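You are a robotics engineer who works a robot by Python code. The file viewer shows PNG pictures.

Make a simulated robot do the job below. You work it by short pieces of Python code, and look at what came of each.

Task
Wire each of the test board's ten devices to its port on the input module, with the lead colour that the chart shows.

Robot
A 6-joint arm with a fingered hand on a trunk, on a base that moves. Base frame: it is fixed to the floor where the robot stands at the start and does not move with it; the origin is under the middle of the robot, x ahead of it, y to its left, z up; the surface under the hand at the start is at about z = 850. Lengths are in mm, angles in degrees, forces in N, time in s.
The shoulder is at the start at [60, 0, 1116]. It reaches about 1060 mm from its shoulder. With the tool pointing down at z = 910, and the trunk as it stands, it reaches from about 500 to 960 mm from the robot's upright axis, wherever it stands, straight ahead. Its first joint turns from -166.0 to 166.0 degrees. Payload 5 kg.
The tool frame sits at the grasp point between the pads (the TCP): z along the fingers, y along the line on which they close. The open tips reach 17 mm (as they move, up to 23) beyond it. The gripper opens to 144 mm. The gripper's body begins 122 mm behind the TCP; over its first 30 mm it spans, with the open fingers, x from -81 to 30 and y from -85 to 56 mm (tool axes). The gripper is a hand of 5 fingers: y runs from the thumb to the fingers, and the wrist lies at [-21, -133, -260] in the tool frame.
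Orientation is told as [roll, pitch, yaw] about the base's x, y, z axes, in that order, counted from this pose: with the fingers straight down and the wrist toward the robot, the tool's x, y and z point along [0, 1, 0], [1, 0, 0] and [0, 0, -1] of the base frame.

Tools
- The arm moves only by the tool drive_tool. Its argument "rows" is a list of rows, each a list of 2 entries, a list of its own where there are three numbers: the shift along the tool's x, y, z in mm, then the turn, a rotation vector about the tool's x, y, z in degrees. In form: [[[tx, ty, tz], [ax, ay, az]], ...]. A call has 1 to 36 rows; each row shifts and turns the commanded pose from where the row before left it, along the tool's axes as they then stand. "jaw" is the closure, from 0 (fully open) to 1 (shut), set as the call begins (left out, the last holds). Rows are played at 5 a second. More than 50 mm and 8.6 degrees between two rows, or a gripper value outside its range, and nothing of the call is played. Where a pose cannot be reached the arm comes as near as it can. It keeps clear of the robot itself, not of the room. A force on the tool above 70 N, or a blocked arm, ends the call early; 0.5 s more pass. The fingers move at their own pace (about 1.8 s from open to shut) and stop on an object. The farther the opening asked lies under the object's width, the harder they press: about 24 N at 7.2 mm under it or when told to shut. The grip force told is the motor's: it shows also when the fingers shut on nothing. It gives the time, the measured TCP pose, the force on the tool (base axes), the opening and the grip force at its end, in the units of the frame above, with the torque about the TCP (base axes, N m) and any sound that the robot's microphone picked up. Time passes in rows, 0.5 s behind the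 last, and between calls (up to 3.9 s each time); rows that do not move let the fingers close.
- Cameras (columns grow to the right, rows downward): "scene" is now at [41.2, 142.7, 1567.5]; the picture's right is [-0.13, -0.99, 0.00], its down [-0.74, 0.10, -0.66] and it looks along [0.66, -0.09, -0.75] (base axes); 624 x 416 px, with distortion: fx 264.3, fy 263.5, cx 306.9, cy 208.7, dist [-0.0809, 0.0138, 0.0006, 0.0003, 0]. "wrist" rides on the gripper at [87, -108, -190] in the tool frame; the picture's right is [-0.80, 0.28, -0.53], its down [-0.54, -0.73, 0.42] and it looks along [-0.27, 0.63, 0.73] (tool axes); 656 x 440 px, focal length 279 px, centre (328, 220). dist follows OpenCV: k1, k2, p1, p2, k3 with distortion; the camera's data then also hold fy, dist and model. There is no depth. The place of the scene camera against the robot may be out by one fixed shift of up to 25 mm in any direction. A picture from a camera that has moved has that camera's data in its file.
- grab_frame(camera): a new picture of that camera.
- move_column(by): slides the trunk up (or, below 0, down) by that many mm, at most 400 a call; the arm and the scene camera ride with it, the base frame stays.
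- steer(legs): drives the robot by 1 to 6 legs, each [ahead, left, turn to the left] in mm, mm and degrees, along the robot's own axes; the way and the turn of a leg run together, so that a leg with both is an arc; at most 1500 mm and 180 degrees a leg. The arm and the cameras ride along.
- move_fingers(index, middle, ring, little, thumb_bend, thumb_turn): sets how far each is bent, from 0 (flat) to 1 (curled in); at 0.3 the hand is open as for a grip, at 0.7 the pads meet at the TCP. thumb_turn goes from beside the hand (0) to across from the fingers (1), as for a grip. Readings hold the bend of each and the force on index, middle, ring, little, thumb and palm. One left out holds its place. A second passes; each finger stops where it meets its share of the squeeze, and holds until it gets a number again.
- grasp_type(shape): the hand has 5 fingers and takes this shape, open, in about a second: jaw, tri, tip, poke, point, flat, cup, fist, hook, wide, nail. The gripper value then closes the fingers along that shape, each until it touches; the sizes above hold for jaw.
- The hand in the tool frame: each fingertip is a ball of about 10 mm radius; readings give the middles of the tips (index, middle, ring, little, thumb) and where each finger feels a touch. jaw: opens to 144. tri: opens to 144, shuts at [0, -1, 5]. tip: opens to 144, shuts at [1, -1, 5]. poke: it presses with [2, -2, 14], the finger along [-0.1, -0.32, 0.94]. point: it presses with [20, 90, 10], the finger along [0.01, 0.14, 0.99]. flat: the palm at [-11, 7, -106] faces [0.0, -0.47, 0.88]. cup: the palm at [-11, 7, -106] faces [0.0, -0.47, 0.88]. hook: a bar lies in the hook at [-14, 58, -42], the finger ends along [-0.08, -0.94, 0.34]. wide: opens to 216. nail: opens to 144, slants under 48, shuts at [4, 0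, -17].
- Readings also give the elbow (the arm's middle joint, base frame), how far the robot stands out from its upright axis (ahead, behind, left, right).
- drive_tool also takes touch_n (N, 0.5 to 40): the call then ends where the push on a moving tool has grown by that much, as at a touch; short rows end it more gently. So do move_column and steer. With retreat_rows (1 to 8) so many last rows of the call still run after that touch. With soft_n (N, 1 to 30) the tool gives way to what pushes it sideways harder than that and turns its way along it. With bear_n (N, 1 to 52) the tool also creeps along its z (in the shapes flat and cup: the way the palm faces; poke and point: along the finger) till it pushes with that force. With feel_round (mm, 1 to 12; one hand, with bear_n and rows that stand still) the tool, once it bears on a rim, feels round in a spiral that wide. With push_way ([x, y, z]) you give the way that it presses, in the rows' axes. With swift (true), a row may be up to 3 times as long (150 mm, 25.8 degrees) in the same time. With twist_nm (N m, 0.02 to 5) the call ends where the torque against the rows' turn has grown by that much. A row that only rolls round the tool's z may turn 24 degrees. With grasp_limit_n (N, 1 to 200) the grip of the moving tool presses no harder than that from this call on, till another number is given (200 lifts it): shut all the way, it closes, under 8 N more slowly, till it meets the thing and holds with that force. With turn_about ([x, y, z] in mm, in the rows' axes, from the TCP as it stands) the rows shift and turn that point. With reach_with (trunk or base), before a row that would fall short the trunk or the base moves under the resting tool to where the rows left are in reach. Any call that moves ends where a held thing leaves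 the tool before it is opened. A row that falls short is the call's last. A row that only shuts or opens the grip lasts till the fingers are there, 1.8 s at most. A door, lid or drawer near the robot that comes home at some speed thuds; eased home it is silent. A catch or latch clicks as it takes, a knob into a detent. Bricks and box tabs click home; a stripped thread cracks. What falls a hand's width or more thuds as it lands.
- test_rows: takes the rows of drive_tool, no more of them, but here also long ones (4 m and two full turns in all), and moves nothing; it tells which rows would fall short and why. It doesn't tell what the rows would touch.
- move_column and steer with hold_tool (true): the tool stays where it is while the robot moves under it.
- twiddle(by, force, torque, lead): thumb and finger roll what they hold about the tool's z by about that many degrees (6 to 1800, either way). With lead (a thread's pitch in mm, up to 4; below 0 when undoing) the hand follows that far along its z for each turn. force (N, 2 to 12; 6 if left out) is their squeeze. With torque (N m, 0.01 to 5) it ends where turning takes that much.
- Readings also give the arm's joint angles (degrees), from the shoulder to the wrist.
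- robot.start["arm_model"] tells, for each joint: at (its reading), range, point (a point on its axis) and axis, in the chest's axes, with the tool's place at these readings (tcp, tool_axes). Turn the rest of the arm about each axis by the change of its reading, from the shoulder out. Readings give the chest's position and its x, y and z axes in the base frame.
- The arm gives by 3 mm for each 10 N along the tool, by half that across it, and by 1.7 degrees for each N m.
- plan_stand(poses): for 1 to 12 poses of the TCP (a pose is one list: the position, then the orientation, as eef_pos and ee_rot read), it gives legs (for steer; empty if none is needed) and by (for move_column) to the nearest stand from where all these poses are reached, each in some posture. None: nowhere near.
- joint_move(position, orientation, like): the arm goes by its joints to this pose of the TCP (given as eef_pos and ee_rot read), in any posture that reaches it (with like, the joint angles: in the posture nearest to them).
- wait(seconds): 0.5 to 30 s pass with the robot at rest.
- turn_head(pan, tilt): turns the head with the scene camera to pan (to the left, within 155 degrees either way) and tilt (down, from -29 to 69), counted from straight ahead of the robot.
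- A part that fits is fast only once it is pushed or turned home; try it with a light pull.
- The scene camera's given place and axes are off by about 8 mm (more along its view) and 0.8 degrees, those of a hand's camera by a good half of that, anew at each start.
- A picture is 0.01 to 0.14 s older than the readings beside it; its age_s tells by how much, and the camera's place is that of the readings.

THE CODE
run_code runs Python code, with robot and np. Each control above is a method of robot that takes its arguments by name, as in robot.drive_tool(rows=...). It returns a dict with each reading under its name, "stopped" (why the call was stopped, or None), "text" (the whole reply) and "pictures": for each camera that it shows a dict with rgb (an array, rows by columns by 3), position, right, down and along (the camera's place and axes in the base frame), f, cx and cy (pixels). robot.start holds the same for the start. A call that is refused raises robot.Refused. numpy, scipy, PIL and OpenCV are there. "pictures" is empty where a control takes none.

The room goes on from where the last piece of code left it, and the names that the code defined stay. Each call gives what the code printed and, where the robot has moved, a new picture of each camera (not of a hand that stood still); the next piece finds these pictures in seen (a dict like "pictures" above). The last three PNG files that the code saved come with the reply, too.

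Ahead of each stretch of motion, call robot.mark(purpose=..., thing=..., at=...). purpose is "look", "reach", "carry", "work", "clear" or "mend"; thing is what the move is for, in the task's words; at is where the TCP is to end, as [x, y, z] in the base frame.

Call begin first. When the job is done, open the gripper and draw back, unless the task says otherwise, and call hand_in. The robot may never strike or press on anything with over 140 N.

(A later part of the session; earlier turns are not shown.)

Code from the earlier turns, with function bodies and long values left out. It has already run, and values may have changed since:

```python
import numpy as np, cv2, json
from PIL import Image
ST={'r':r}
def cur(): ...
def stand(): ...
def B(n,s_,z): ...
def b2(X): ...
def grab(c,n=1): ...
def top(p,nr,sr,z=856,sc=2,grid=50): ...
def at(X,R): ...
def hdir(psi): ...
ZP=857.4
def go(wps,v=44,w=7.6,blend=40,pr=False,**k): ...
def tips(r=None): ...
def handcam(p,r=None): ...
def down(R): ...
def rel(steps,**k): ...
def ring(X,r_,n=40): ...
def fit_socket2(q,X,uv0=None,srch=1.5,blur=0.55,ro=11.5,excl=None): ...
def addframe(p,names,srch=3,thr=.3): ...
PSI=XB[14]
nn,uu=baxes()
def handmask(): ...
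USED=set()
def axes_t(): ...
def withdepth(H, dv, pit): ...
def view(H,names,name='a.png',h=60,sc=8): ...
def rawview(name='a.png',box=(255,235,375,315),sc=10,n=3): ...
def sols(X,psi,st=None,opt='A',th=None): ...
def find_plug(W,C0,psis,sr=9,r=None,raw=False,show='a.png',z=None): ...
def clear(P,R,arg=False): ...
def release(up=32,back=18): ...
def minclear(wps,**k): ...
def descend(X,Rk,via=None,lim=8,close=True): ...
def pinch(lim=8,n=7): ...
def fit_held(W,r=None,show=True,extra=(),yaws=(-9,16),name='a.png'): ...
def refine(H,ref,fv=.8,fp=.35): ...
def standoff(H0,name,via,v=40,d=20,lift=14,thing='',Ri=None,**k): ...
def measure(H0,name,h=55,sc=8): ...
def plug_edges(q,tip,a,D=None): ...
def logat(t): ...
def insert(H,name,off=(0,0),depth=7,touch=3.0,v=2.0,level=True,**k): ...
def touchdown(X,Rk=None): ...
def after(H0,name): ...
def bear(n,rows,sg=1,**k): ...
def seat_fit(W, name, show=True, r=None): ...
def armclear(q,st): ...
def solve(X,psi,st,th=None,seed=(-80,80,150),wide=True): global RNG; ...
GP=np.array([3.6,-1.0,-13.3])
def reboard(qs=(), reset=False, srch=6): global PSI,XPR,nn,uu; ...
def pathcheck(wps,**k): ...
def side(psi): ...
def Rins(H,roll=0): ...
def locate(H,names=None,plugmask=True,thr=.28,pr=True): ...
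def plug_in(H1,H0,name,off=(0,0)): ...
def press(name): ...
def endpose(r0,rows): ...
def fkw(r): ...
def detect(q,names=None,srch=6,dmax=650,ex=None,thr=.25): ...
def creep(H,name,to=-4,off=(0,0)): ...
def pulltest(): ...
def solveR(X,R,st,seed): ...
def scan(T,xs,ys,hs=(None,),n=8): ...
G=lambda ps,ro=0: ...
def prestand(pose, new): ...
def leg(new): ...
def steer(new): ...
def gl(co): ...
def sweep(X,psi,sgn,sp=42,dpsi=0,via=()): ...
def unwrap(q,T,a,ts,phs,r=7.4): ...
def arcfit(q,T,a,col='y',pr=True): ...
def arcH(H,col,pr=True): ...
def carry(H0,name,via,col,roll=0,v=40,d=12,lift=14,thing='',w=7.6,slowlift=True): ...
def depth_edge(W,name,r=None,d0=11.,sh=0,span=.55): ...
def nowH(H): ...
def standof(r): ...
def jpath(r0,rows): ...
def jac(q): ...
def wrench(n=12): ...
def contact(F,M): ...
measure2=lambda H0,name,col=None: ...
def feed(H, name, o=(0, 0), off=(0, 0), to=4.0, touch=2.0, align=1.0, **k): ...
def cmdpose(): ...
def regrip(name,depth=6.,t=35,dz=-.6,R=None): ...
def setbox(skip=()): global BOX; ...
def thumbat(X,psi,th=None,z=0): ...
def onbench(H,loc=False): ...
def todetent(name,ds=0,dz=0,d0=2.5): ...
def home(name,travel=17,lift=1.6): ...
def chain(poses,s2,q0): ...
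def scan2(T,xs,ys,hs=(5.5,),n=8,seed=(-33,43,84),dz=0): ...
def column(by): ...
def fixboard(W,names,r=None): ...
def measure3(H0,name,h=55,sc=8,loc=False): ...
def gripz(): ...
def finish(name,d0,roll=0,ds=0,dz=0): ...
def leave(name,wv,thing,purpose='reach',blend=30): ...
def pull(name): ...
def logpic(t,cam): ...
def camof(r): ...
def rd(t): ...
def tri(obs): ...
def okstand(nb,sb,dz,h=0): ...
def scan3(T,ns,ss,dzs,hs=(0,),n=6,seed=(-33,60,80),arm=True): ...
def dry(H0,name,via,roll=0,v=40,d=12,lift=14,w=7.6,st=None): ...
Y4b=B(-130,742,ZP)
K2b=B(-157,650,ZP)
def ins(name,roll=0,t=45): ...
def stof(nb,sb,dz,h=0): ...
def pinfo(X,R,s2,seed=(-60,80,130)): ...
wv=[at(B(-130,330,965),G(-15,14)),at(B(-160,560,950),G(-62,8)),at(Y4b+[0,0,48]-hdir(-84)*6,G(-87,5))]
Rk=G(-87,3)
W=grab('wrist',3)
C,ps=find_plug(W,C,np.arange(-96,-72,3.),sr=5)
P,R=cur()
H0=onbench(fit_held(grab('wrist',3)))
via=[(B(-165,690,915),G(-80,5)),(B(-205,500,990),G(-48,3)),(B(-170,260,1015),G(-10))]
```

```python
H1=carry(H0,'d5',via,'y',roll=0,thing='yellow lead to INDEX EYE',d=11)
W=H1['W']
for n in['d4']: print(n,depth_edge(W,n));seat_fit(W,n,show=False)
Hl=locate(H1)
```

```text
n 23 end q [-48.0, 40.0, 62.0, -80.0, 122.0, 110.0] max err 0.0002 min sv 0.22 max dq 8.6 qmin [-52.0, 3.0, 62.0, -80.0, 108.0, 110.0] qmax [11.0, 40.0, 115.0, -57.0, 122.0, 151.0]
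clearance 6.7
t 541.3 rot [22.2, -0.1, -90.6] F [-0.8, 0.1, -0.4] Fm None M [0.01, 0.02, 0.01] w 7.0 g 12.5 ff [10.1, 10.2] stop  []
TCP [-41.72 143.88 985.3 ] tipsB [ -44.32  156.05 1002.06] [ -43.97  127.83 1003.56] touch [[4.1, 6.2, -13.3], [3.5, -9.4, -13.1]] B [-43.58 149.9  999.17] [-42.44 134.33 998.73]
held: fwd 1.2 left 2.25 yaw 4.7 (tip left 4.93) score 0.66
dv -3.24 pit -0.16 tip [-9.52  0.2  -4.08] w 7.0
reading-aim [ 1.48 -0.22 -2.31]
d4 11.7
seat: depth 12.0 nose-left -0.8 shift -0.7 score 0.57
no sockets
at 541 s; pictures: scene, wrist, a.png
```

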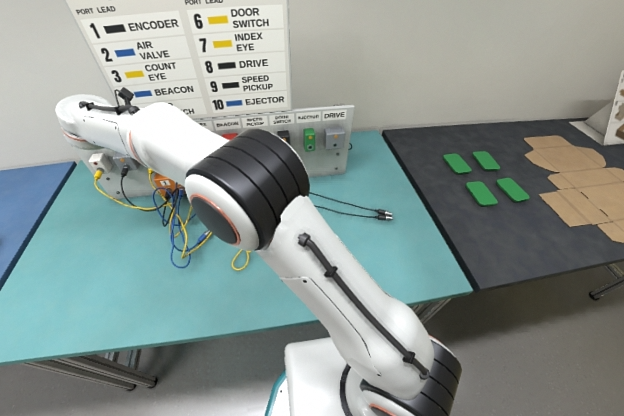

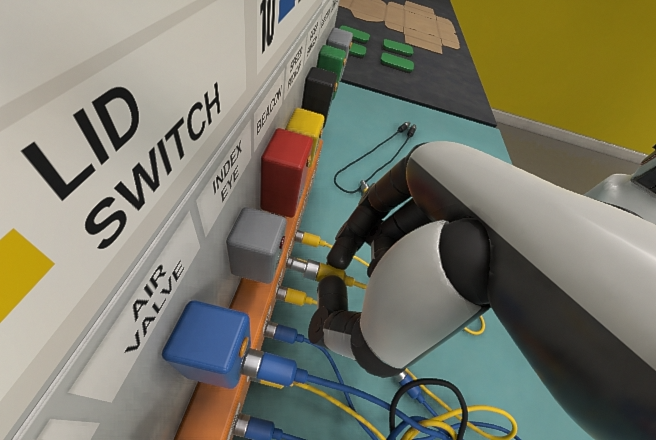

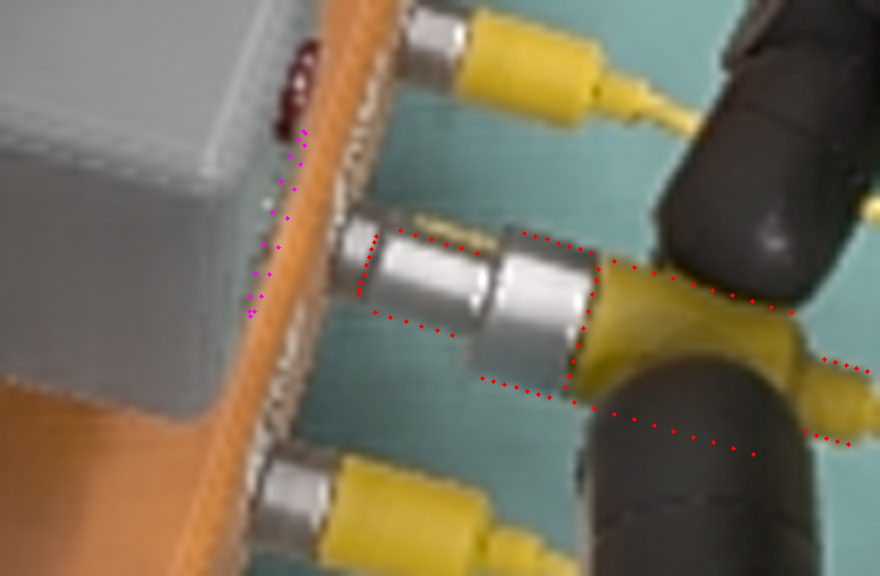

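```python
H1b=withdepth(H1,-3.0,-0.16)
d=feed(H1b,'d5',o=(-.1,-.15),off=(-.4,0),to=5,touch=2.3)
```

```text
t 543.6 rot [22.0, -0.4, -89.3] F [-2.3, 0.0, -1.4] Fm None M [0.01, -0.02, 0.0] w 6.5 g 12.9 ff [10.4, 10.9] stop  []
rows 10 tip [ 1.9   0.2  -0.86] edge depth 1.7
TCP [-31.95 144.7  988.1 ] tipsB [ -34.21  156.83 1004.93] [ -34.49  128.61 1006.29] touch [[1.9, 5.3, -11.7], [3.9, -8.7, -11.9]] B [-34.99 149.68 999.7 ] [ -32.08  135.87 1000.53]
held: fwd 1.0 left 2.45 yaw 2.7 (tip left 3.98) score 0.63
at 544 s; pictures: scene, wrist, a.png
```

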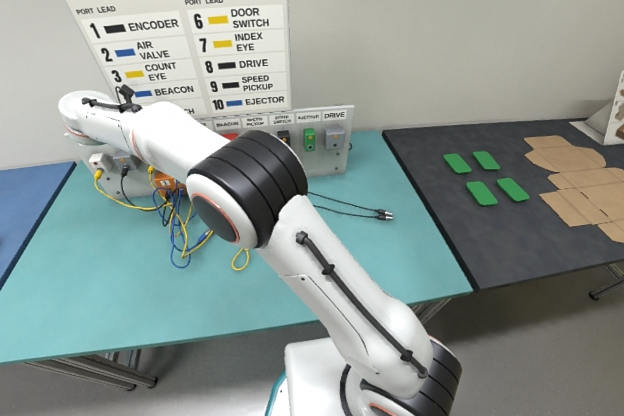

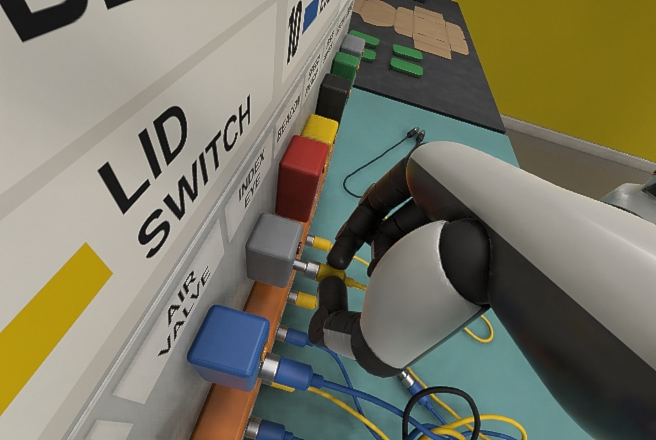

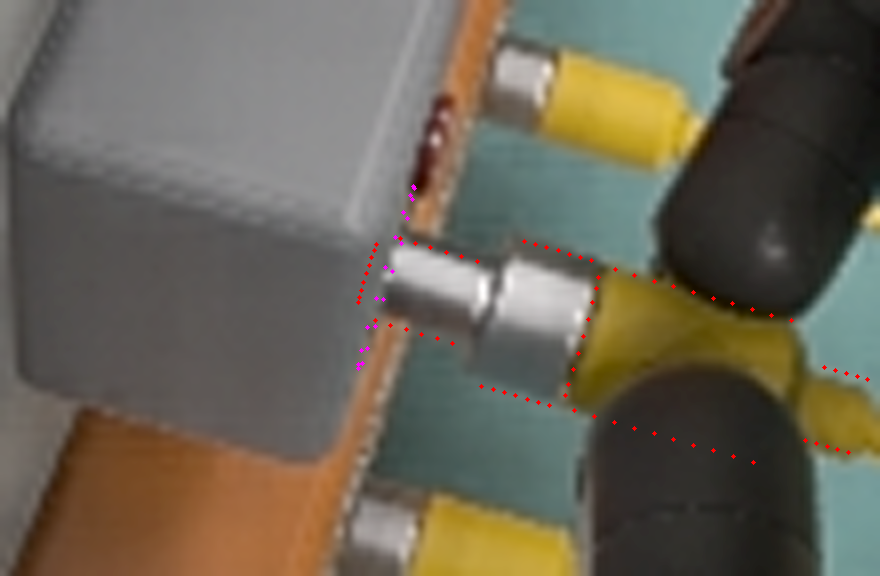

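```python
r=rel([(1.0,0,.1),(1.2,0,0),(1.2,0,0),(1.2,0,0)],touch_n=4);tips()
W=grab('wrist',3);d=depth_edge(W,'d5',d0=3);print('edge',d);Hx=fit_held(W,show=False,yaws=(-12,14));view(nowH(H1b),['d5'],h=55)
```

```text
t 544.7 rot [22.0, -0.4, -89.4] F [-5.0, -0.9, 0.0] Fm None M [-0.02, -0.05, 0.0] w 6.5 g 12.9 ff [11.3, 10.3] stop  []
TCP [-26.55 143.89 987.5 ] tipsB [ -28.83  156.03 1004.33] [ -29.06  127.8  1005.69] touch [[1.2, 4.6, -12.1], [2.6, -7.6, -12.0]] B [-30.34 148.11 999.2 ] [-28.   136.06 999.55]
edge 5.1
held: fwd 0.1 left 2.31 yaw 1.9 (tip left 3.41) score 0.60
at 545 s; pictures: scene, wrist, a.png
```

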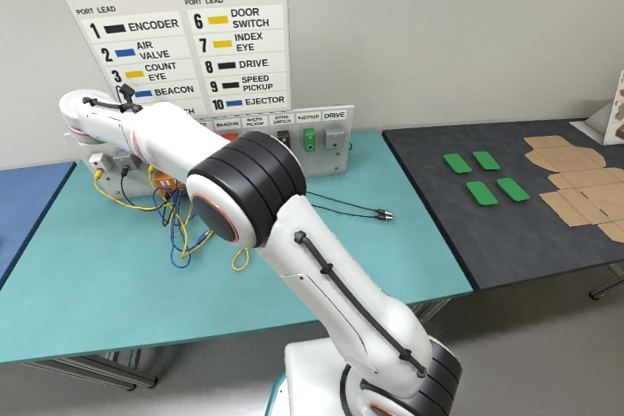

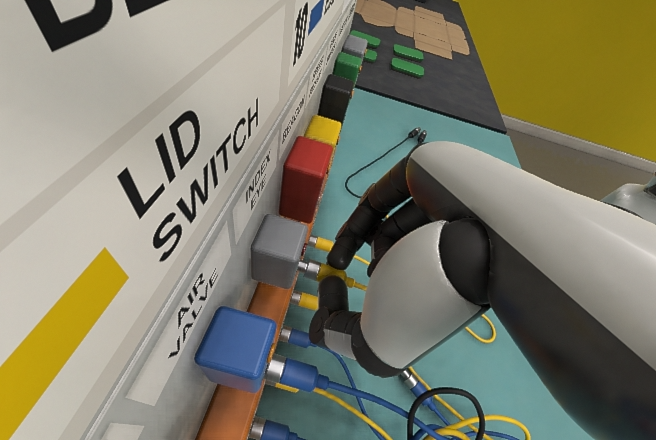

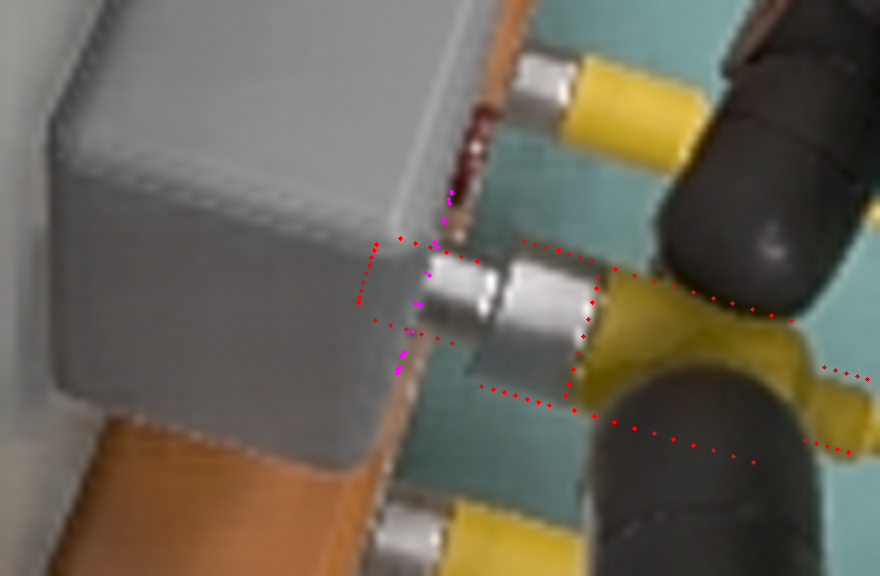

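```python
def finish2(name,d,roll=0,rg=None):
    tr=22.5-d
    if (gripz()>-12.5 if rg is None else rg):
        if not regrip(name,depth=d,t=36.5,R=G(PSI-3,roll)): return False
    else: tr-=max(0,-np.array(ST['r']['force'])@nn)*.45
    if not home(name,travel=tr): print('NO SNAP');return False
    f,d=pull(name)
    if d>10.3 and f>1.5: USED.add(name);return True
print(finish2('d5',5.1))
```

```text
shift [-4.39  0.13 -1.2 ]
GP off [-32.19   0.83   0.43]
depth 4.8
t 548.9 rot [22.0, 0.2, -87.5] F [-0.1, 0.7, 0.3] Fm [0.15, 0.33, 0.49] M [0.0, -0.02, 0.05] w 8.0 g 10.4 ff [8.6, 8.9] stop  []
TCP [-30.73 144.51 987.3 ] tipsB [ -33.39  156.15 1003.89] [ -34.1   128.39 1005.95] touch [[0.6, 4.9, -11.1], [4.0, -8.8, -11.2]] B [-34.57 149.26 997.8 ] [-30.78 135.74 999.21]
t 551.1 rot [22.0, 0.3, -87.6] F [-18.1, -3.0, -0.3] Fm [-18.04, -2.37, 0.01] M [0.0, -0.16, 0.05] w 7.0 g 23.9 ff [22.5, 21.6] stop  [('heard', 'snap')]
TCP [-18.9  143.71 989.8 ] tipsB [ -19.82  156.86 1005.81] [ -25.67  128.33 1007.22] touch [[1.0, 5.2, -10.0], [1.9, -8.1, -10.4]] B [-21.99 148.81 999.42] [ -20.62  135.56 1000.2 ]
edge depth 11.4
seat: depth 11.2 nose-left -1.2 shift 0.1 score 0.53
t 552.4 rot [21.9, 0.0, -87.3] F [3.6, 2.9, -0.1] Fm [2.31, 2.82, -0.48] M [0.01, 0.04, 0.05] w 5.9 g 24.1 ff [20.6, 22.4] stop  []
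pull 3.9 N, edge depth 12.0
True
at 552 s; pictures: scene, wrist, a.png
```

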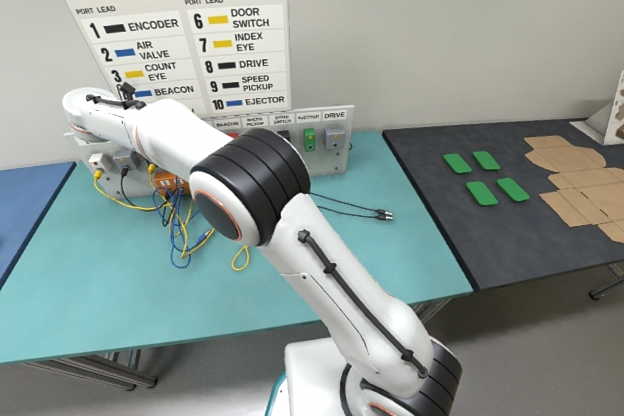

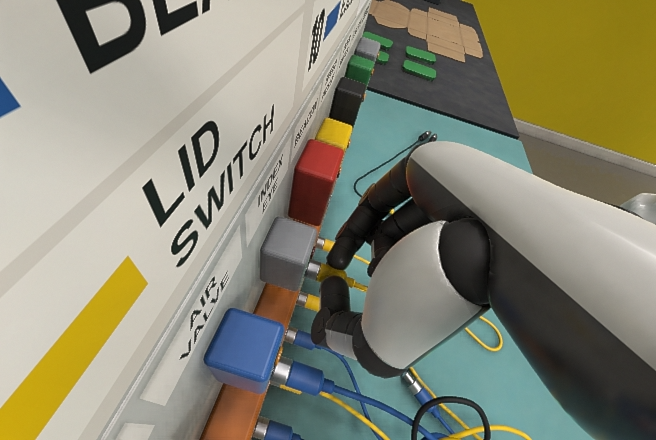

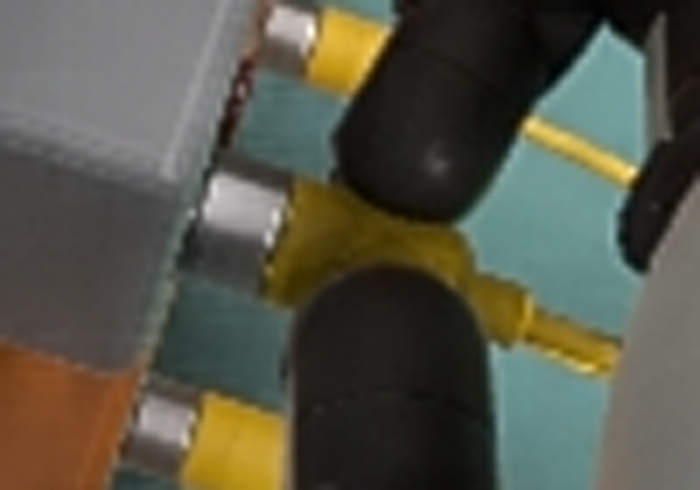

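```python
setbox()
for s2 in[stand(),stof(-660,400,-100),stof(-660,340,-100),stof(-690,340,-150),stof(-660,280,-100)]:
    print(np.round(s2))
    for nm,X,ps_,ro in[('start',B(-176,605,ZP+5),-95,4),('mid',B(-205,600,ZP+5),-102,3),('K2a',B(-220,620,ZP),-112,0),('K2a',B(-225,625,ZP),-125,0),('K2b',K2b,-108,12),('K2b',K2b,-102,12),('Y2a',B(-115,405,ZP),-65,10),('B2b',B(-165,113,ZP),-38,0)]:
        print(' ',nm,ps_,ro,pinfo(X,G(ps_,ro),s2))
    for nm,ro in[('p8',18),('d10',0)]: print(' ',nm,pinfo(*ins(nm,ro),s2))
S=grab('scene',4);Image.fromarray(top(S,(-300,50),(330,800),sc=2.5,grid=50)).save('a.png')
```

```text
[ 218. -177.    4. 1017.]
  start -95 4 [2, 29, 98, -48, 109, 165] e 0.000 sv 0.36 arm -3 hand -3
  mid -102 3 [3, 28, 101, -45, 110, 169] e 0.000 sv 0.37 arm 8 hand 9
  K2a -112 0 [8, 30, 98, -44, 114, 169] e 0.000 sv 0.36 arm 7 hand 8
  K2a -125 0 [13, 32, 96, -39, 116, 172] e 0.054 sv 0.35 arm 39 hand 39
  K2b -108 12 [8, 30, 94, -43, 103, 172] e 0.052 sv 0.35 arm 8 hand 8
  K2b -102 12 [7, 29, 97, -44, 101, 172] e 0.003 sv 0.36 arm 8 hand 8
  Y2a -65 10 [-24, 31, 94, -48, 103, 166] e 0.000 sv 0.35 arm 22 hand 22
  B2b -38 0 [-52, 53, 59, -67, 137, 141] e 0.000 sv 0.18 arm 67 hand 43
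  p8 [-33, 19, 104, -51, 68, 134] e 0.000 sv 0.37 arm 88 hand 6
  d10 [-15, 5, 111, -69, 76, 114] e 0.000 sv 0.39 arm 119 hand 34
[ 208.  -96.    5. 1016.]
  start -95 4 [11, 31, 95, -53, 108, 159] e 0.000 sv 0.35 arm -3 hand -3
  mid -102 3 [13, 30, 98, -50, 110, 162] e 0.000 sv 0.36 arm 8 hand 9
  K2a -112 0 [18, 33, 93, -50, 116, 162] e 0.000 sv 0.34 arm 8 hand 8
  K2a -125 0 [22, 35, 90, -46, 119, 167] e 0.000 sv 0.33 arm 39 hand 39
  K2b -108 12 [17, 33, 90, -47, 104, 168] e 0.000 sv 0.34 arm 8 hand 8
  K2b -102 12 [16, 32, 92, -48, 101, 165] e 0.000 sv 0.34 arm 8 hand 8
  Y2a -65 10 [-14, 28, 99, -50, 97, 162] e 0.000 sv 0.37 arm 22 hand 22
  B2b -38 0 [-46, 42, 78, -59, 121, 149] e 0.000 sv 0.28 arm 67 hand 43
  p8 [-23, 14, 111, -50, 61, 130] e 0.000 sv 0.37 arm 88 hand 6
  d10 [-3, 4, 113, -67, 68, 110] e 0.000 sv 0.38 arm 119 hand 34
[ 203.  -36.    5. 1016.]
  start -95 4 [17, 33, 92, -56, 108, 154] e 0.000 sv 0.34 arm -3 hand -3
  mid -102 3 [19, 32, 94, -54, 110, 157] e 0.000 sv 0.34 arm 8 hand 9
  K2a -112 0 [23, 36, 89, -54, 117, 156] e 0.000 sv 0.32 arm 8 hand 8
  K2a -125 0 [27, 39, 84, -51, 122, 161] e 0.000 sv 0.30 arm 39 hand 39
  K2b -108 12 [23, 36, 85, -50, 105, 162] e 0.000 sv 0.32 arm 8 hand 8
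  K2b -102 12 [22, 35, 88, -51, 101, 160] e 0.000 sv 0.33 arm 8 hand 8
  Y2a -65 10 [-8, 26, 102, -51, 94, 159] e 0.000 sv 0.37 arm 22 hand 22
  B2b -38 0 [-42, 36, 89, -57, 114, 152] e 0.000 sv 0.32 arm 67 hand 43
  p8 [-16, 11, 115, -49, 56, 126] e 0.000 sv 0.35 arm 88 hand 6
  d10 [4, 4, 112, -65, 61, 107] e 0.000 sv 0.36 arm 119 hand 34
[173. -39.   5. 966.]
  start -95 4 [16, 34, 83, -61, 119, 146] e 0.000 sv 0.29 arm -3 hand -3
  mid -102 3 [18, 32, 85, -60, 121, 149] e 0.000 sv 0.30 arm 8 hand 9
  K2a -112 0 [22, 37, 80, -61, 130, 148] e 0.000 sv 0.27 arm 8 hand 8
  K2a -125 0 [26, 40, 75, -59, 136, 152] e 0.000 sv 0.24 arm 39 hand 39
  K2b -108 12 [22, 38, 75, -56, 116, 155] e 0.000 sv 0.27 arm 8 hand 8
  K2b -102 12 [21, 36, 78, -56, 112, 153] e 0.000 sv 0.29 arm 8 hand 8
  Y2a -65 10 [-8, 26, 93, -55, 104, 152] e 0.000 sv 0.34 arm 22 hand 22
  B2b -38 0 [-40, 36, 82, -64, 123, 142] e 0.000 sv 0.28 arm 67 hand 43
  p8 [-15, 12, 107, -48, 64, 117] e 0.000 sv 0.37 arm 88 hand 6
  d10 [4, 6, 102, -63, 68, 98] e 0.000 sv 0.36 arm 119 hand 34
[ 197.   23.    5. 1016.]
  start -95 4 [23, 36, 87, -58, 108, 149] e 0.000 sv 0.32 arm -3 hand -3
  mid -102 3 [24, 35, 89, -57, 110, 152] e 0.000 sv 0.32 arm 8 hand 9
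  K2a -112 0 [28, 40, 82, -58, 119, 150] e 0.000 sv 0.29 arm 8 hand 8
  K2a -125 0 [32, 44, 76, -57, 126, 154] e 0.000 sv 0.26 arm 39 hand 39
  K2b -108 12 [28, 41, 78, -53, 106, 157] e 0.000 sv 0.29 arm 8 hand 8
  K2b -102 12 [27, 38, 81, -53, 102, 155] e 0.000 sv 0.31 arm 8 hand 8
  Y2a -65 10 [-2, 25, 103, -53, 91, 156] e 0.000 sv 0.38 arm 22 hand 22
  B2b -38 0 [-38, 31, 98, -57, 107, 153] e 0.000 sv 0.36 arm 67 hand 43
  p8 [-8, 9, 117, -48, 52, 121] e 0.000 sv 0.33 arm 88 hand 6
  d10 [12, 5, 111, -63, 56, 102] e 0.000 sv 0.33 arm 119 hand 34
at 552 s; pictures: a.png
```

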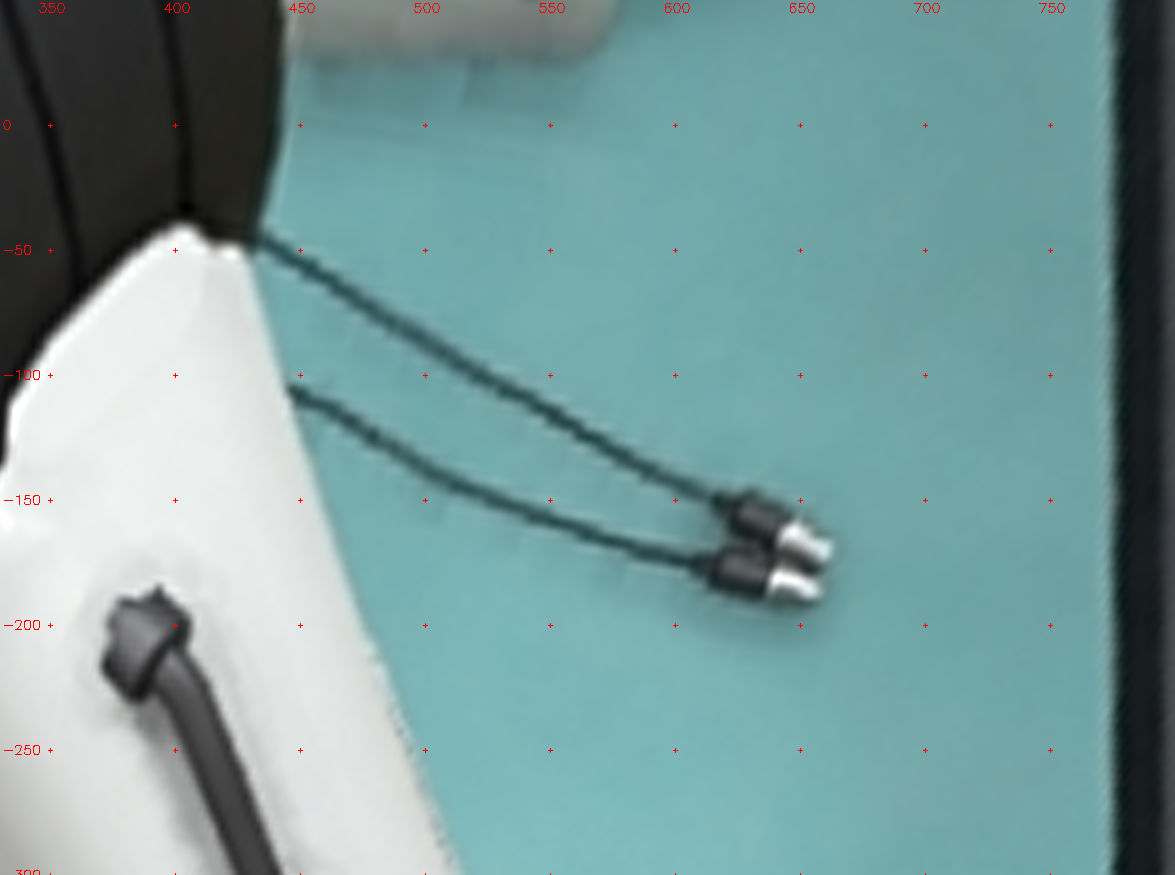

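```python
s0=stand()
for dz in(-60,-100,-140):
    s2=(s0[0],s0[1],s0[2],s0[3]+dz);print(np.round(s2))
    for nm,X,ps_,ro in[('start',B(-186,595,ZP+5),-85,6),('mid',B(-205,600,ZP+5),-100,3),('K2a',B(-220,620,ZP),-112,0),('K2a',B(-225,625,ZP),-125,0),('K2b',K2b,-108,12),('K2b',K2b,-102,12),('Y2a',B(-115,405,ZP),-65,10),('B2b',B(-165,113,ZP),-38,0)]:
        print(' ',nm,ps_,ro,pinfo(X,G(ps_,ro),s2))
    for nm,ro in[('p8',18),('d10',0)]: print(' ',nm,pinfo(*ins(nm,ro),s2))
for h in(-60,-70,-80,-90,-100):
    print(h,[round(float(clear(*at(B(-165,600,ZP+6)-side(h)*24,G(h,ro))))) for ro in(0,4,8)])
```

```text
[ 218. -177.    4.  957.]
  start -85 6 [-2, 19, 103, -53, 111, 158] e 0.000 sv 0.37 arm 30 hand 30
  mid -100 3 [3, 22, 99, -51, 120, 161] e 0.000 sv 0.35 arm 11 hand 11
  K2a -112 0 [8, 26, 96, -50, 125, 163] e 0.000 sv 0.33 arm 7 hand 8
  K2a -125 0 [13, 27, 94, -45, 126, 169] e 0.000 sv 0.33 arm 39 hand 39
  K2b -108 12 [8, 26, 92, -48, 113, 169] e 0.000 sv 0.34 arm 8 hand 8
  K2b -102 12 [7, 25, 94, -49, 110, 166] e 0.000 sv 0.35 arm 8 hand 8
  Y2a -65 10 [-24, 27, 91, -53, 112, 159] e 0.000 sv 0.33 arm 22 hand 22
  B2b -38 0 [-52, 50, 56, -77, 149, 130] e 0.000 sv 0.14 arm 67 hand 43
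  p8 [-33, 15, 101, -51, 76, 127] e 0.000 sv 0.37 arm 88 hand 6
  d10 [-15, 3, 105, -69, 84, 105] e 0.000 sv 0.39 arm 119 hand 34
[ 218. -177.    4.  917.]
  start -85 6 [-2, 17, 100, -57, 118, 152] e 0.000 sv 0.35 arm 30 hand 30
  mid -100 3 [3, 20, 97, -56, 127, 156] e 0.000 sv 0.33 arm 11 hand 11
  K2a -112 0 [8, 23, 94, -55, 133, 157] e 0.000 sv 0.31 arm 8 hand 8
  K2a -125 0 [13, 24, 92, -50, 135, 164] e 0.000 sv 0.30 arm 39 hand 39
  K2b -108 12 [8, 24, 89, -52, 120, 164] e 0.000 sv 0.32 arm 8 hand 8
  K2b -102 12 [7, 22, 91, -53, 117, 161] e 0.000 sv 0.33 arm 8 hand 8
  Y2a -65 10 [-24, 24, 89, -56, 119, 154] e 0.000 sv 0.32 arm 22 hand 22
  B2b -38 0 [-52, 49, 53, -89, 162, 117] e 0.000 sv 0.08 arm 67 hand 43
  p8 [-33, 13, 97, -52, 81, 122] e 0.000 sv 0.36 arm 88 hand 6
  d10 [-15, 2, 101, -69, 89, 99] e 0.000 sv 0.37 arm 119 hand 34
[ 218. -177.    4.  877.]
  start -85 6 [-2, 14, 97, -62, 126, 146] e 0.000 sv 0.33 arm 30 hand 30
  mid -100 3 [3, 18, 94, -62, 136, 149] e 0.000 sv 0.29 arm 11 hand 11
  K2a -112 0 [8, 21, 91, -62, 142, 150] e 0.000 sv 0.26 arm 8 hand 8
  K2a -125 0 [13, 22, 89, -57, 144, 157] e 0.000 sv 0.25 arm 39 hand 39
  K2b -108 12 [8, 22, 86, -56, 127, 159] e 0.000 sv 0.29 arm 8 hand 8
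  K2b -102 12 [7, 21, 88, -57, 125, 156] e 0.000 sv 0.30 arm 8 hand 8
  Y2a -65 10 [-24, 23, 86, -61, 126, 148] e 0.000 sv 0.29 arm 22 hand 22
  B2b -38 0 [-65, 118, 2, -130, 136, -172] e 1.830 sv 0.06 arm 42 hand 43
  p8 [-33, 12, 94, -54, 87, 117] e 0.000 sv 0.35 arm 88 hand 6
  d10 [-15, 1, 96, -71, 94, 93] e 0.000 sv 0.36 arm 119 hand 34
-60 [63, 78, 95]
-70 [38, 55, 72]
-80 [16, 34, 52]
-90 [-2, 16, 34]
-100 [-16, 2, 19]
at 552 s; pictures: none, as the robot has not moved
```

```python
Xh=B(-190,600,ZP+45+85)
wv=[at(B(-140,230,1050),G(-8,2)),at(B(-190,430,1030),G(-48,5)),at(Xh,G(-83,5))]
r=leave('d5',wv,'black lead for port 8');tips()
robot.mark(purpose='reach',thing='black lead for port 8',at=(cur()[0]-[0,0,85]).tolist())
column(-85);tips()
W=grab('wrist',3);S=grab('scene',3)
Image.fromarray(top(handcam(W)[0],(-260,-60),(500,720),sc=4,grid=20)).save('c.png')
Image.fromarray(top(S,(-440,120),(-50,800),sc=1.5,grid=50)).save('b.png')
```

```text
n 15 end q [-2.0, 15.0, 99.0, -61.0, 123.0, 147.0] max err 0.0001 min sv 0.21 max dq 8.7 qmin [-48.0, 7.0, 60.0, -80.0, 121.0, 105.0] qmax [-2.0, 39.0, 103.0, -61.0, 125.0, 147.0]
clear [19, 51, 81, 109, 123, 122, 122, 124, 126, 127, 122, 103, 85, 83, 88]
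t 558.8 rot [21.8, 5.1, -173.1] F [-0.8, 0.2, 0.0] Fm None M [0.01, 0.03, 0.03] w 26.8 g 0.0 ff [0.0, 0.1] stop  []
TCP [-192.53  602.62  972.2 ] tipsB [-217.94  600.3   986.14] [-170.47  597.25  992.38] touch [] B
t 560.4 chest [216.6, -178.2, 932.3] None [0.2, -0.3, -1.0] [692.9, -254.1, 887.3]
TCP [-192.3   602.34  887.3 ] tipsB [-217.71  600.02  901.24] [-170.24  596.97  907.48] touch [] B
at 560 s; pictures: scene, wrist, c.png, b.png
```

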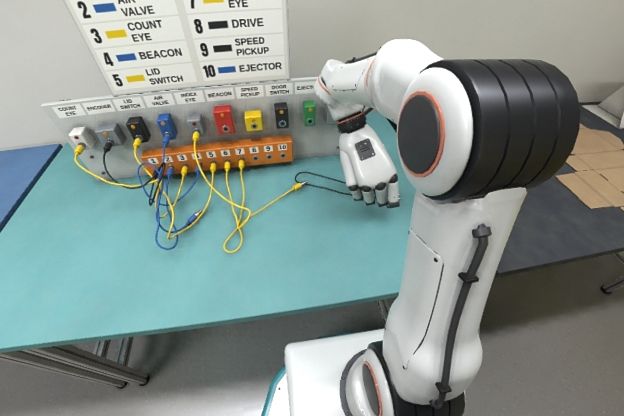

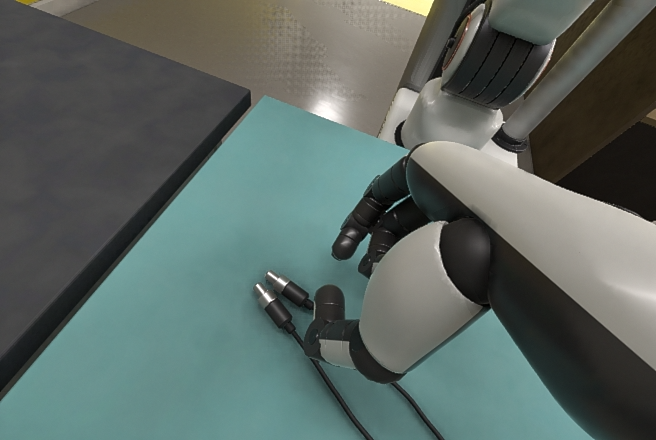

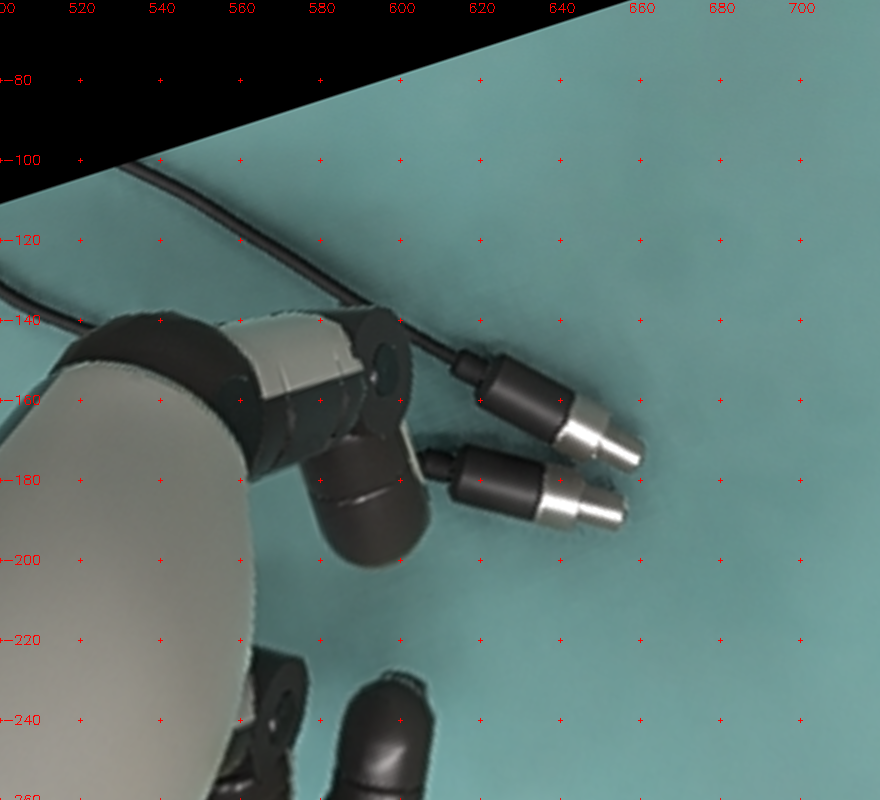

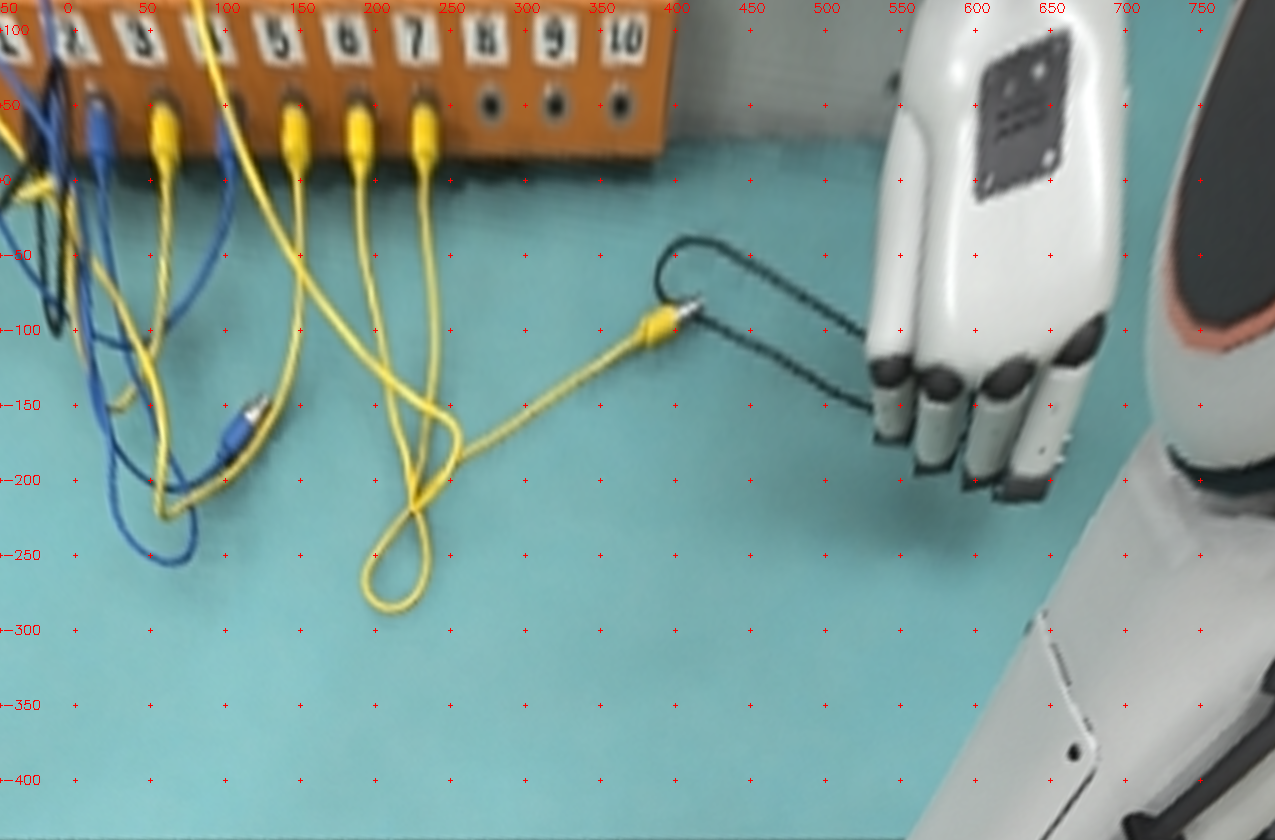

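```python
THB=np.array([3.4,-25.4,-17.4])
def tb(n_,s_,z_,h,ro): R=G(h,ro);return (B(n_,s_,z_)-R@THB,R)
wps=[tb(-161,604,885,-87,5.5),tb(-161,604,868.3,-88,5),tb(-185,605,867.3,-93,4),tb(-205,608,866.3,-99,2),tb(-222,611,865.3,-103,0)]
print(pathcheck(wps,v=9,blend=4))
robot.mark(purpose='reach',thing='black lead for port 8',at=wps[-1][0].tolist())
r=go(wps,v=10,blend=4,touch_n=6);tips()
W=grab('wrist',3)
Image.fromarray(top(handcam(W)[0],(-300,-120),(520,720),sc=4,grid=20)).save('c.png')
```

```text
n 13 end q [4.0, 18.0, 103.0, -53.0, 125.0, 158.0] max err 0.0002 min sv 0.34 max dq 1.6 qmin [-1.0, 15.0, 99.0, -60.0, 119.0, 148.0] qmax [4.0, 19.0, 103.0, -53.0, 125.0, 158.0]
clear [52, 43, 34, 27, 21, 22, 25, 28, 28, 29, 30, 31, 32]
20.951794105232537
t 564.9 rot [22.0, -0.1, 166.9] F [0.4, -0.5, 0.1] Fm None M [-0.02, 0.03, -0.03] w 26.7 g 0.1 ff [0.0, 0.1] stop  []
TCP [-247.58  607.01  846.9 ] tipsB [-269.35  596.52  863.07] [-223.34  610.    864.97] touch [] B
at 565 s; pictures: scene, wrist, c.png
```

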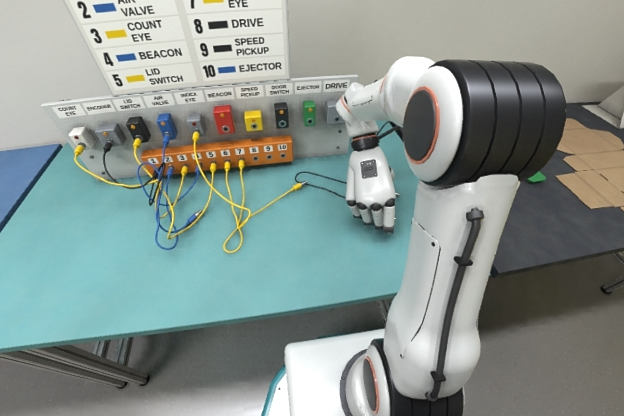

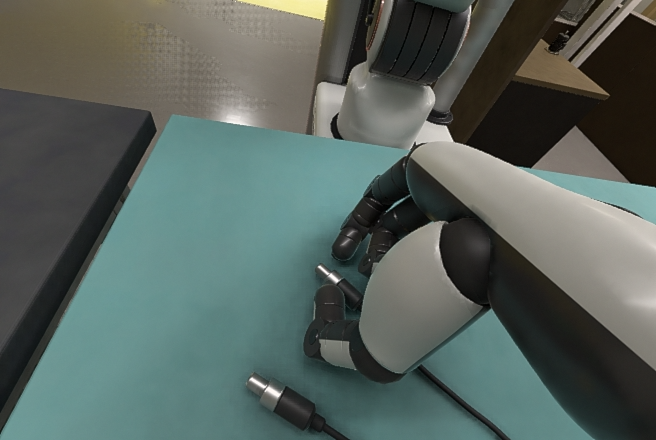

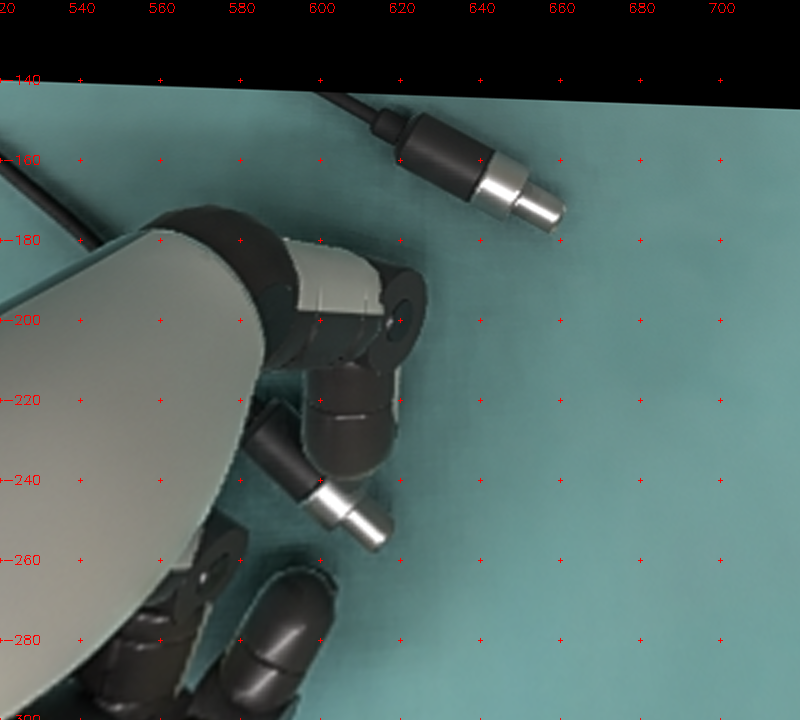

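```python
C,ps=find_plug(W,B(-232,592,ZP),np.arange(-142,-118,3.),sr=5)
Rk=G(-126);X=C-side(ps)*5.5-hdir(ps)*1
print(pinfo(X,Rk,stand()))
T=at(X,Rk)[0];P,R=cur()
r=go([(np.r_[T[:2],P[2]+1.],Rk)],v=8,w=6,blend=2);tips()
W=grab('wrist',3);C,ps=find_plug(W,C,np.arange(-142,-112,3.),sr=7);P,R=cur();print('GP',b2(P+R@GP),ST['r']['joint angles'])
```

```text
plug [-231.23  592.54  857.4 ] psi -128.1 score 0.37
[10, 23, 96, -44, 129, 171] e 0.000 sv 0.33 arm 21 hand 21
t 566.6 rot [22.4, 0.2, 143.9] F [-0.3, -1.2, 0.3] Fm None M [0.04, 0.03, 0.03] w 26.7 g 0.0 ff [0.1, 0.0] stop  []
TCP [-235.06  586.99  849.3 ] tipsB [-250.99  568.69  865.32] [-213.91  599.05  867.46] touch [] B
plug [-229.35  593.38  857.4 ] psi -127.3 score 0.44
GP [-233.19  586.32  862.97] [9.3, 22.7, 0.0, 95.8, -44.6, 130.4, 170.7]
at 567 s; pictures: scene, wrist, a.png
```

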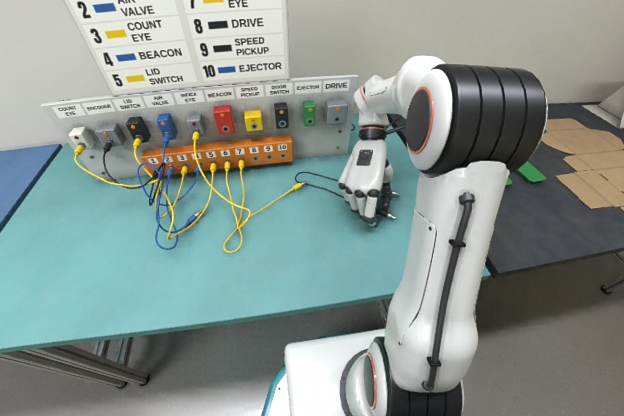

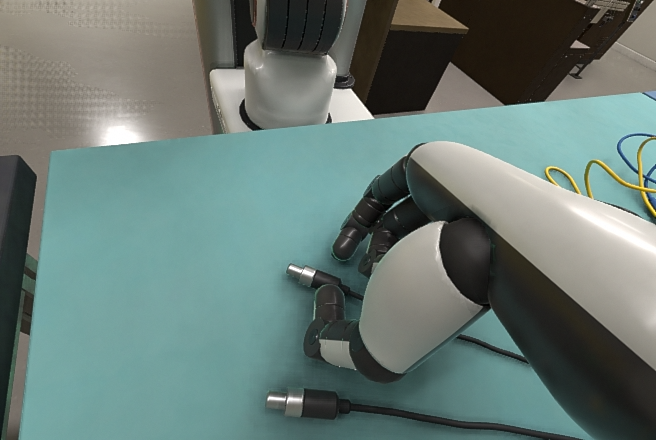

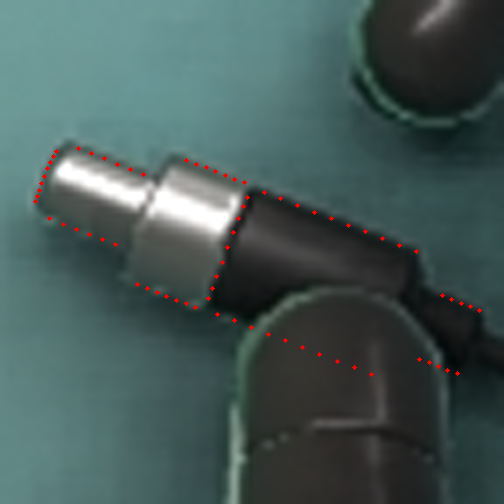

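```python
touchdown(C-side(ps)*6-hdir(ps)*1,G(-126))
pinch(13,7)
H0=onbench(fit_held(grab('wrist',4)))
via=[(B(-235,570,905),G(-112,3)),(B(-200,450,950),G(-60,10)),(B(-125,330,935),G(-15,17))]
dry(H0,'p8',via,roll=18,d=11)
```

```text
t 568.2 rot [21.6, 0.3, 144.1] F [-0.2, -0.6, 0.6] Fm None M [0.01, 0.01, -0.01] w 26.2 g 0.0 ff [0.5, 0.7] stop stopped in row 4: the force on the tool changed by as much as was aske []
TCP [-236.46  590.18  845.1 ] tipsB [-252.62  572.08  861.12] [-215.41  603.35  861.51] touch [[-2.3, 16.9, -7.0], [-1.9, -14.6, -7.7]] B [-246.08  575.47  850.67] [-222.47  596.32  851.64]
t 571.1 rot [21.6, 0.3, 144.0] F [0.2, 0.0, 3.9] Fm [0.14, -0.62, 2.47] M [0.01, -0.02, -0.04] w 8.3 g 12.8 ff [11.5, 13.2] stop  []
TCP [-235.15  590.1   843.4 ] tipsB [-244.5   581.07  859.23] [-220.36  599.04  860.99] touch [[3.6, 5.1, -15.1], [1.7, -9.6, -14.9]] B [-237.57  585.01  858.74] [-225.42  593.46  857.93]
held: fwd 0.3 left 1.47 yaw 1.7 (tip left 2.43) score 0.38
on bench: dv -0.20 pit 0.40
n 24 end q [-32.0, 14.0, 98.0, -51.0, 79.0, 121.0] max err 0.0001 min sv 0.31 max dq 6.5 qmin [-38.0, 1.0, 96.0, -61.0, 79.0, 121.0] qmax [10.0, 22.0, 109.0, -44.0, 135.0, 170.0]
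  clear [25, 22, 31, 46, 59, 71, 86, 103, 122, 142, 152, 150, 148, 143, 129, 117, 105, 80, 51, 17, 8, 8, 8, 7]
at 571 s; pictures: scene, wrist, a.png
```

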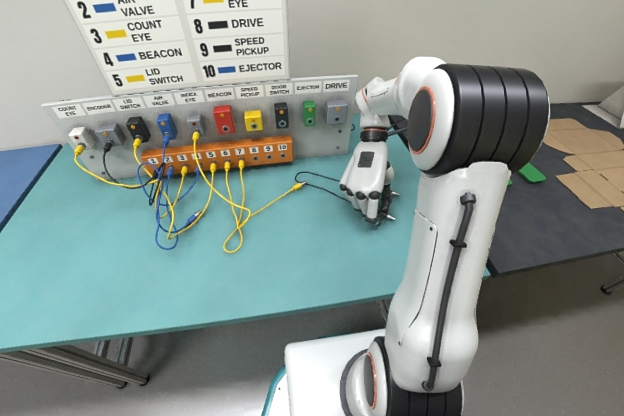

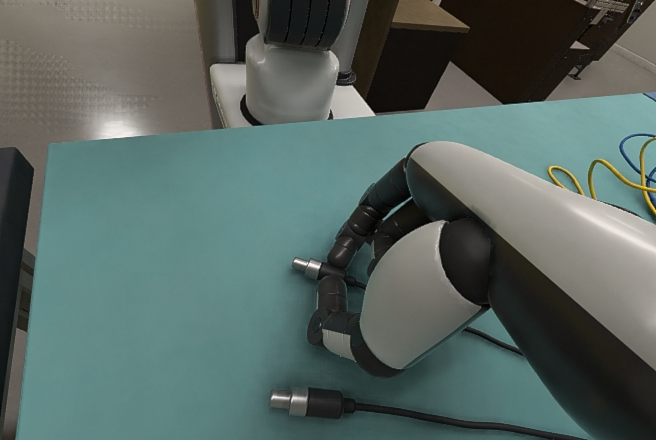

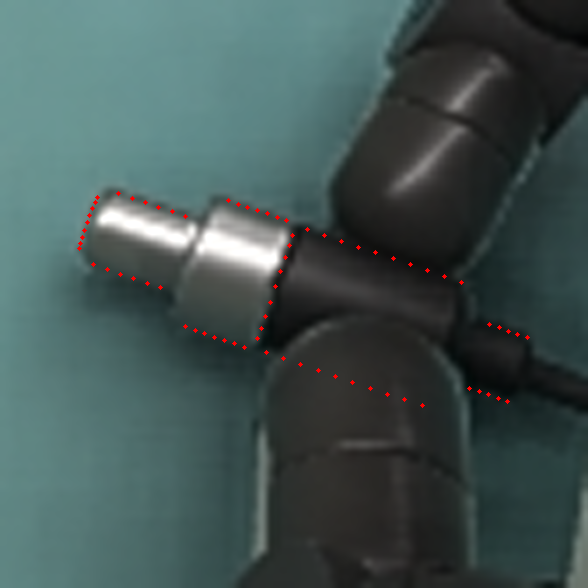

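```python
via=[(B(-240,575,905),G(-114,3)),(B(-225,470,965),G(-62,10)),(B(-140,340,950),G(-15,17))]
H1=carry(H0,'p8',via,'k',roll=18,thing='black lead to port 8',d=11)
W=H1['W']
for n in['p6','p7']: print(n,depth_edge(W,n));seat_fit(W,n,show=False)
```

```text
n 24 end q [-32.0, 14.0, 98.0, -51.0, 79.0, 121.0] max err 0.0001 min sv 0.31 max dq 7.0 qmin [-38.0, -2.0, 96.0, -62.0, 79.0, 121.0] qmax [10.0, 22.0, 110.0, -44.0, 134.0, 170.0]
clearance 7.1
t 576.6 rot [20.8, 18.1, -86.7] F [-0.5, -0.5, 0.1] Fm None M [0.03, -0.01, 0.01] w 7.6 g 5.7 ff [5.9, 5.6] stop  []
TCP [-43.77 277.37 881.3 ] tipsB [-44.76 294.55 892.41] [-46.19 266.47 903.29] touch [[4.1, 5.4, -15.3], [3.0, -8.2, -15.0]] B [-45.73 287.34 894.6 ] [-46.18 274.18 898.19]
held: fwd 1.1 left 1.87 yaw 0.4 (tip left 2.11) score 0.49
dv -0.77 pit 1.20 tip [-11.14  -0.45  -0.99] w 7.6
reading-aim [-0.96 -0.46 -0.5 ]
p6 10.3
seat: depth 10.7 nose-left -1.2 shift 1.2 score 0.70
p7 10.5
seat: depth 11.0 nose-left -1.3 shift 0.8 score 0.64
at 577 s; pictures: scene, wrist, a.png
```

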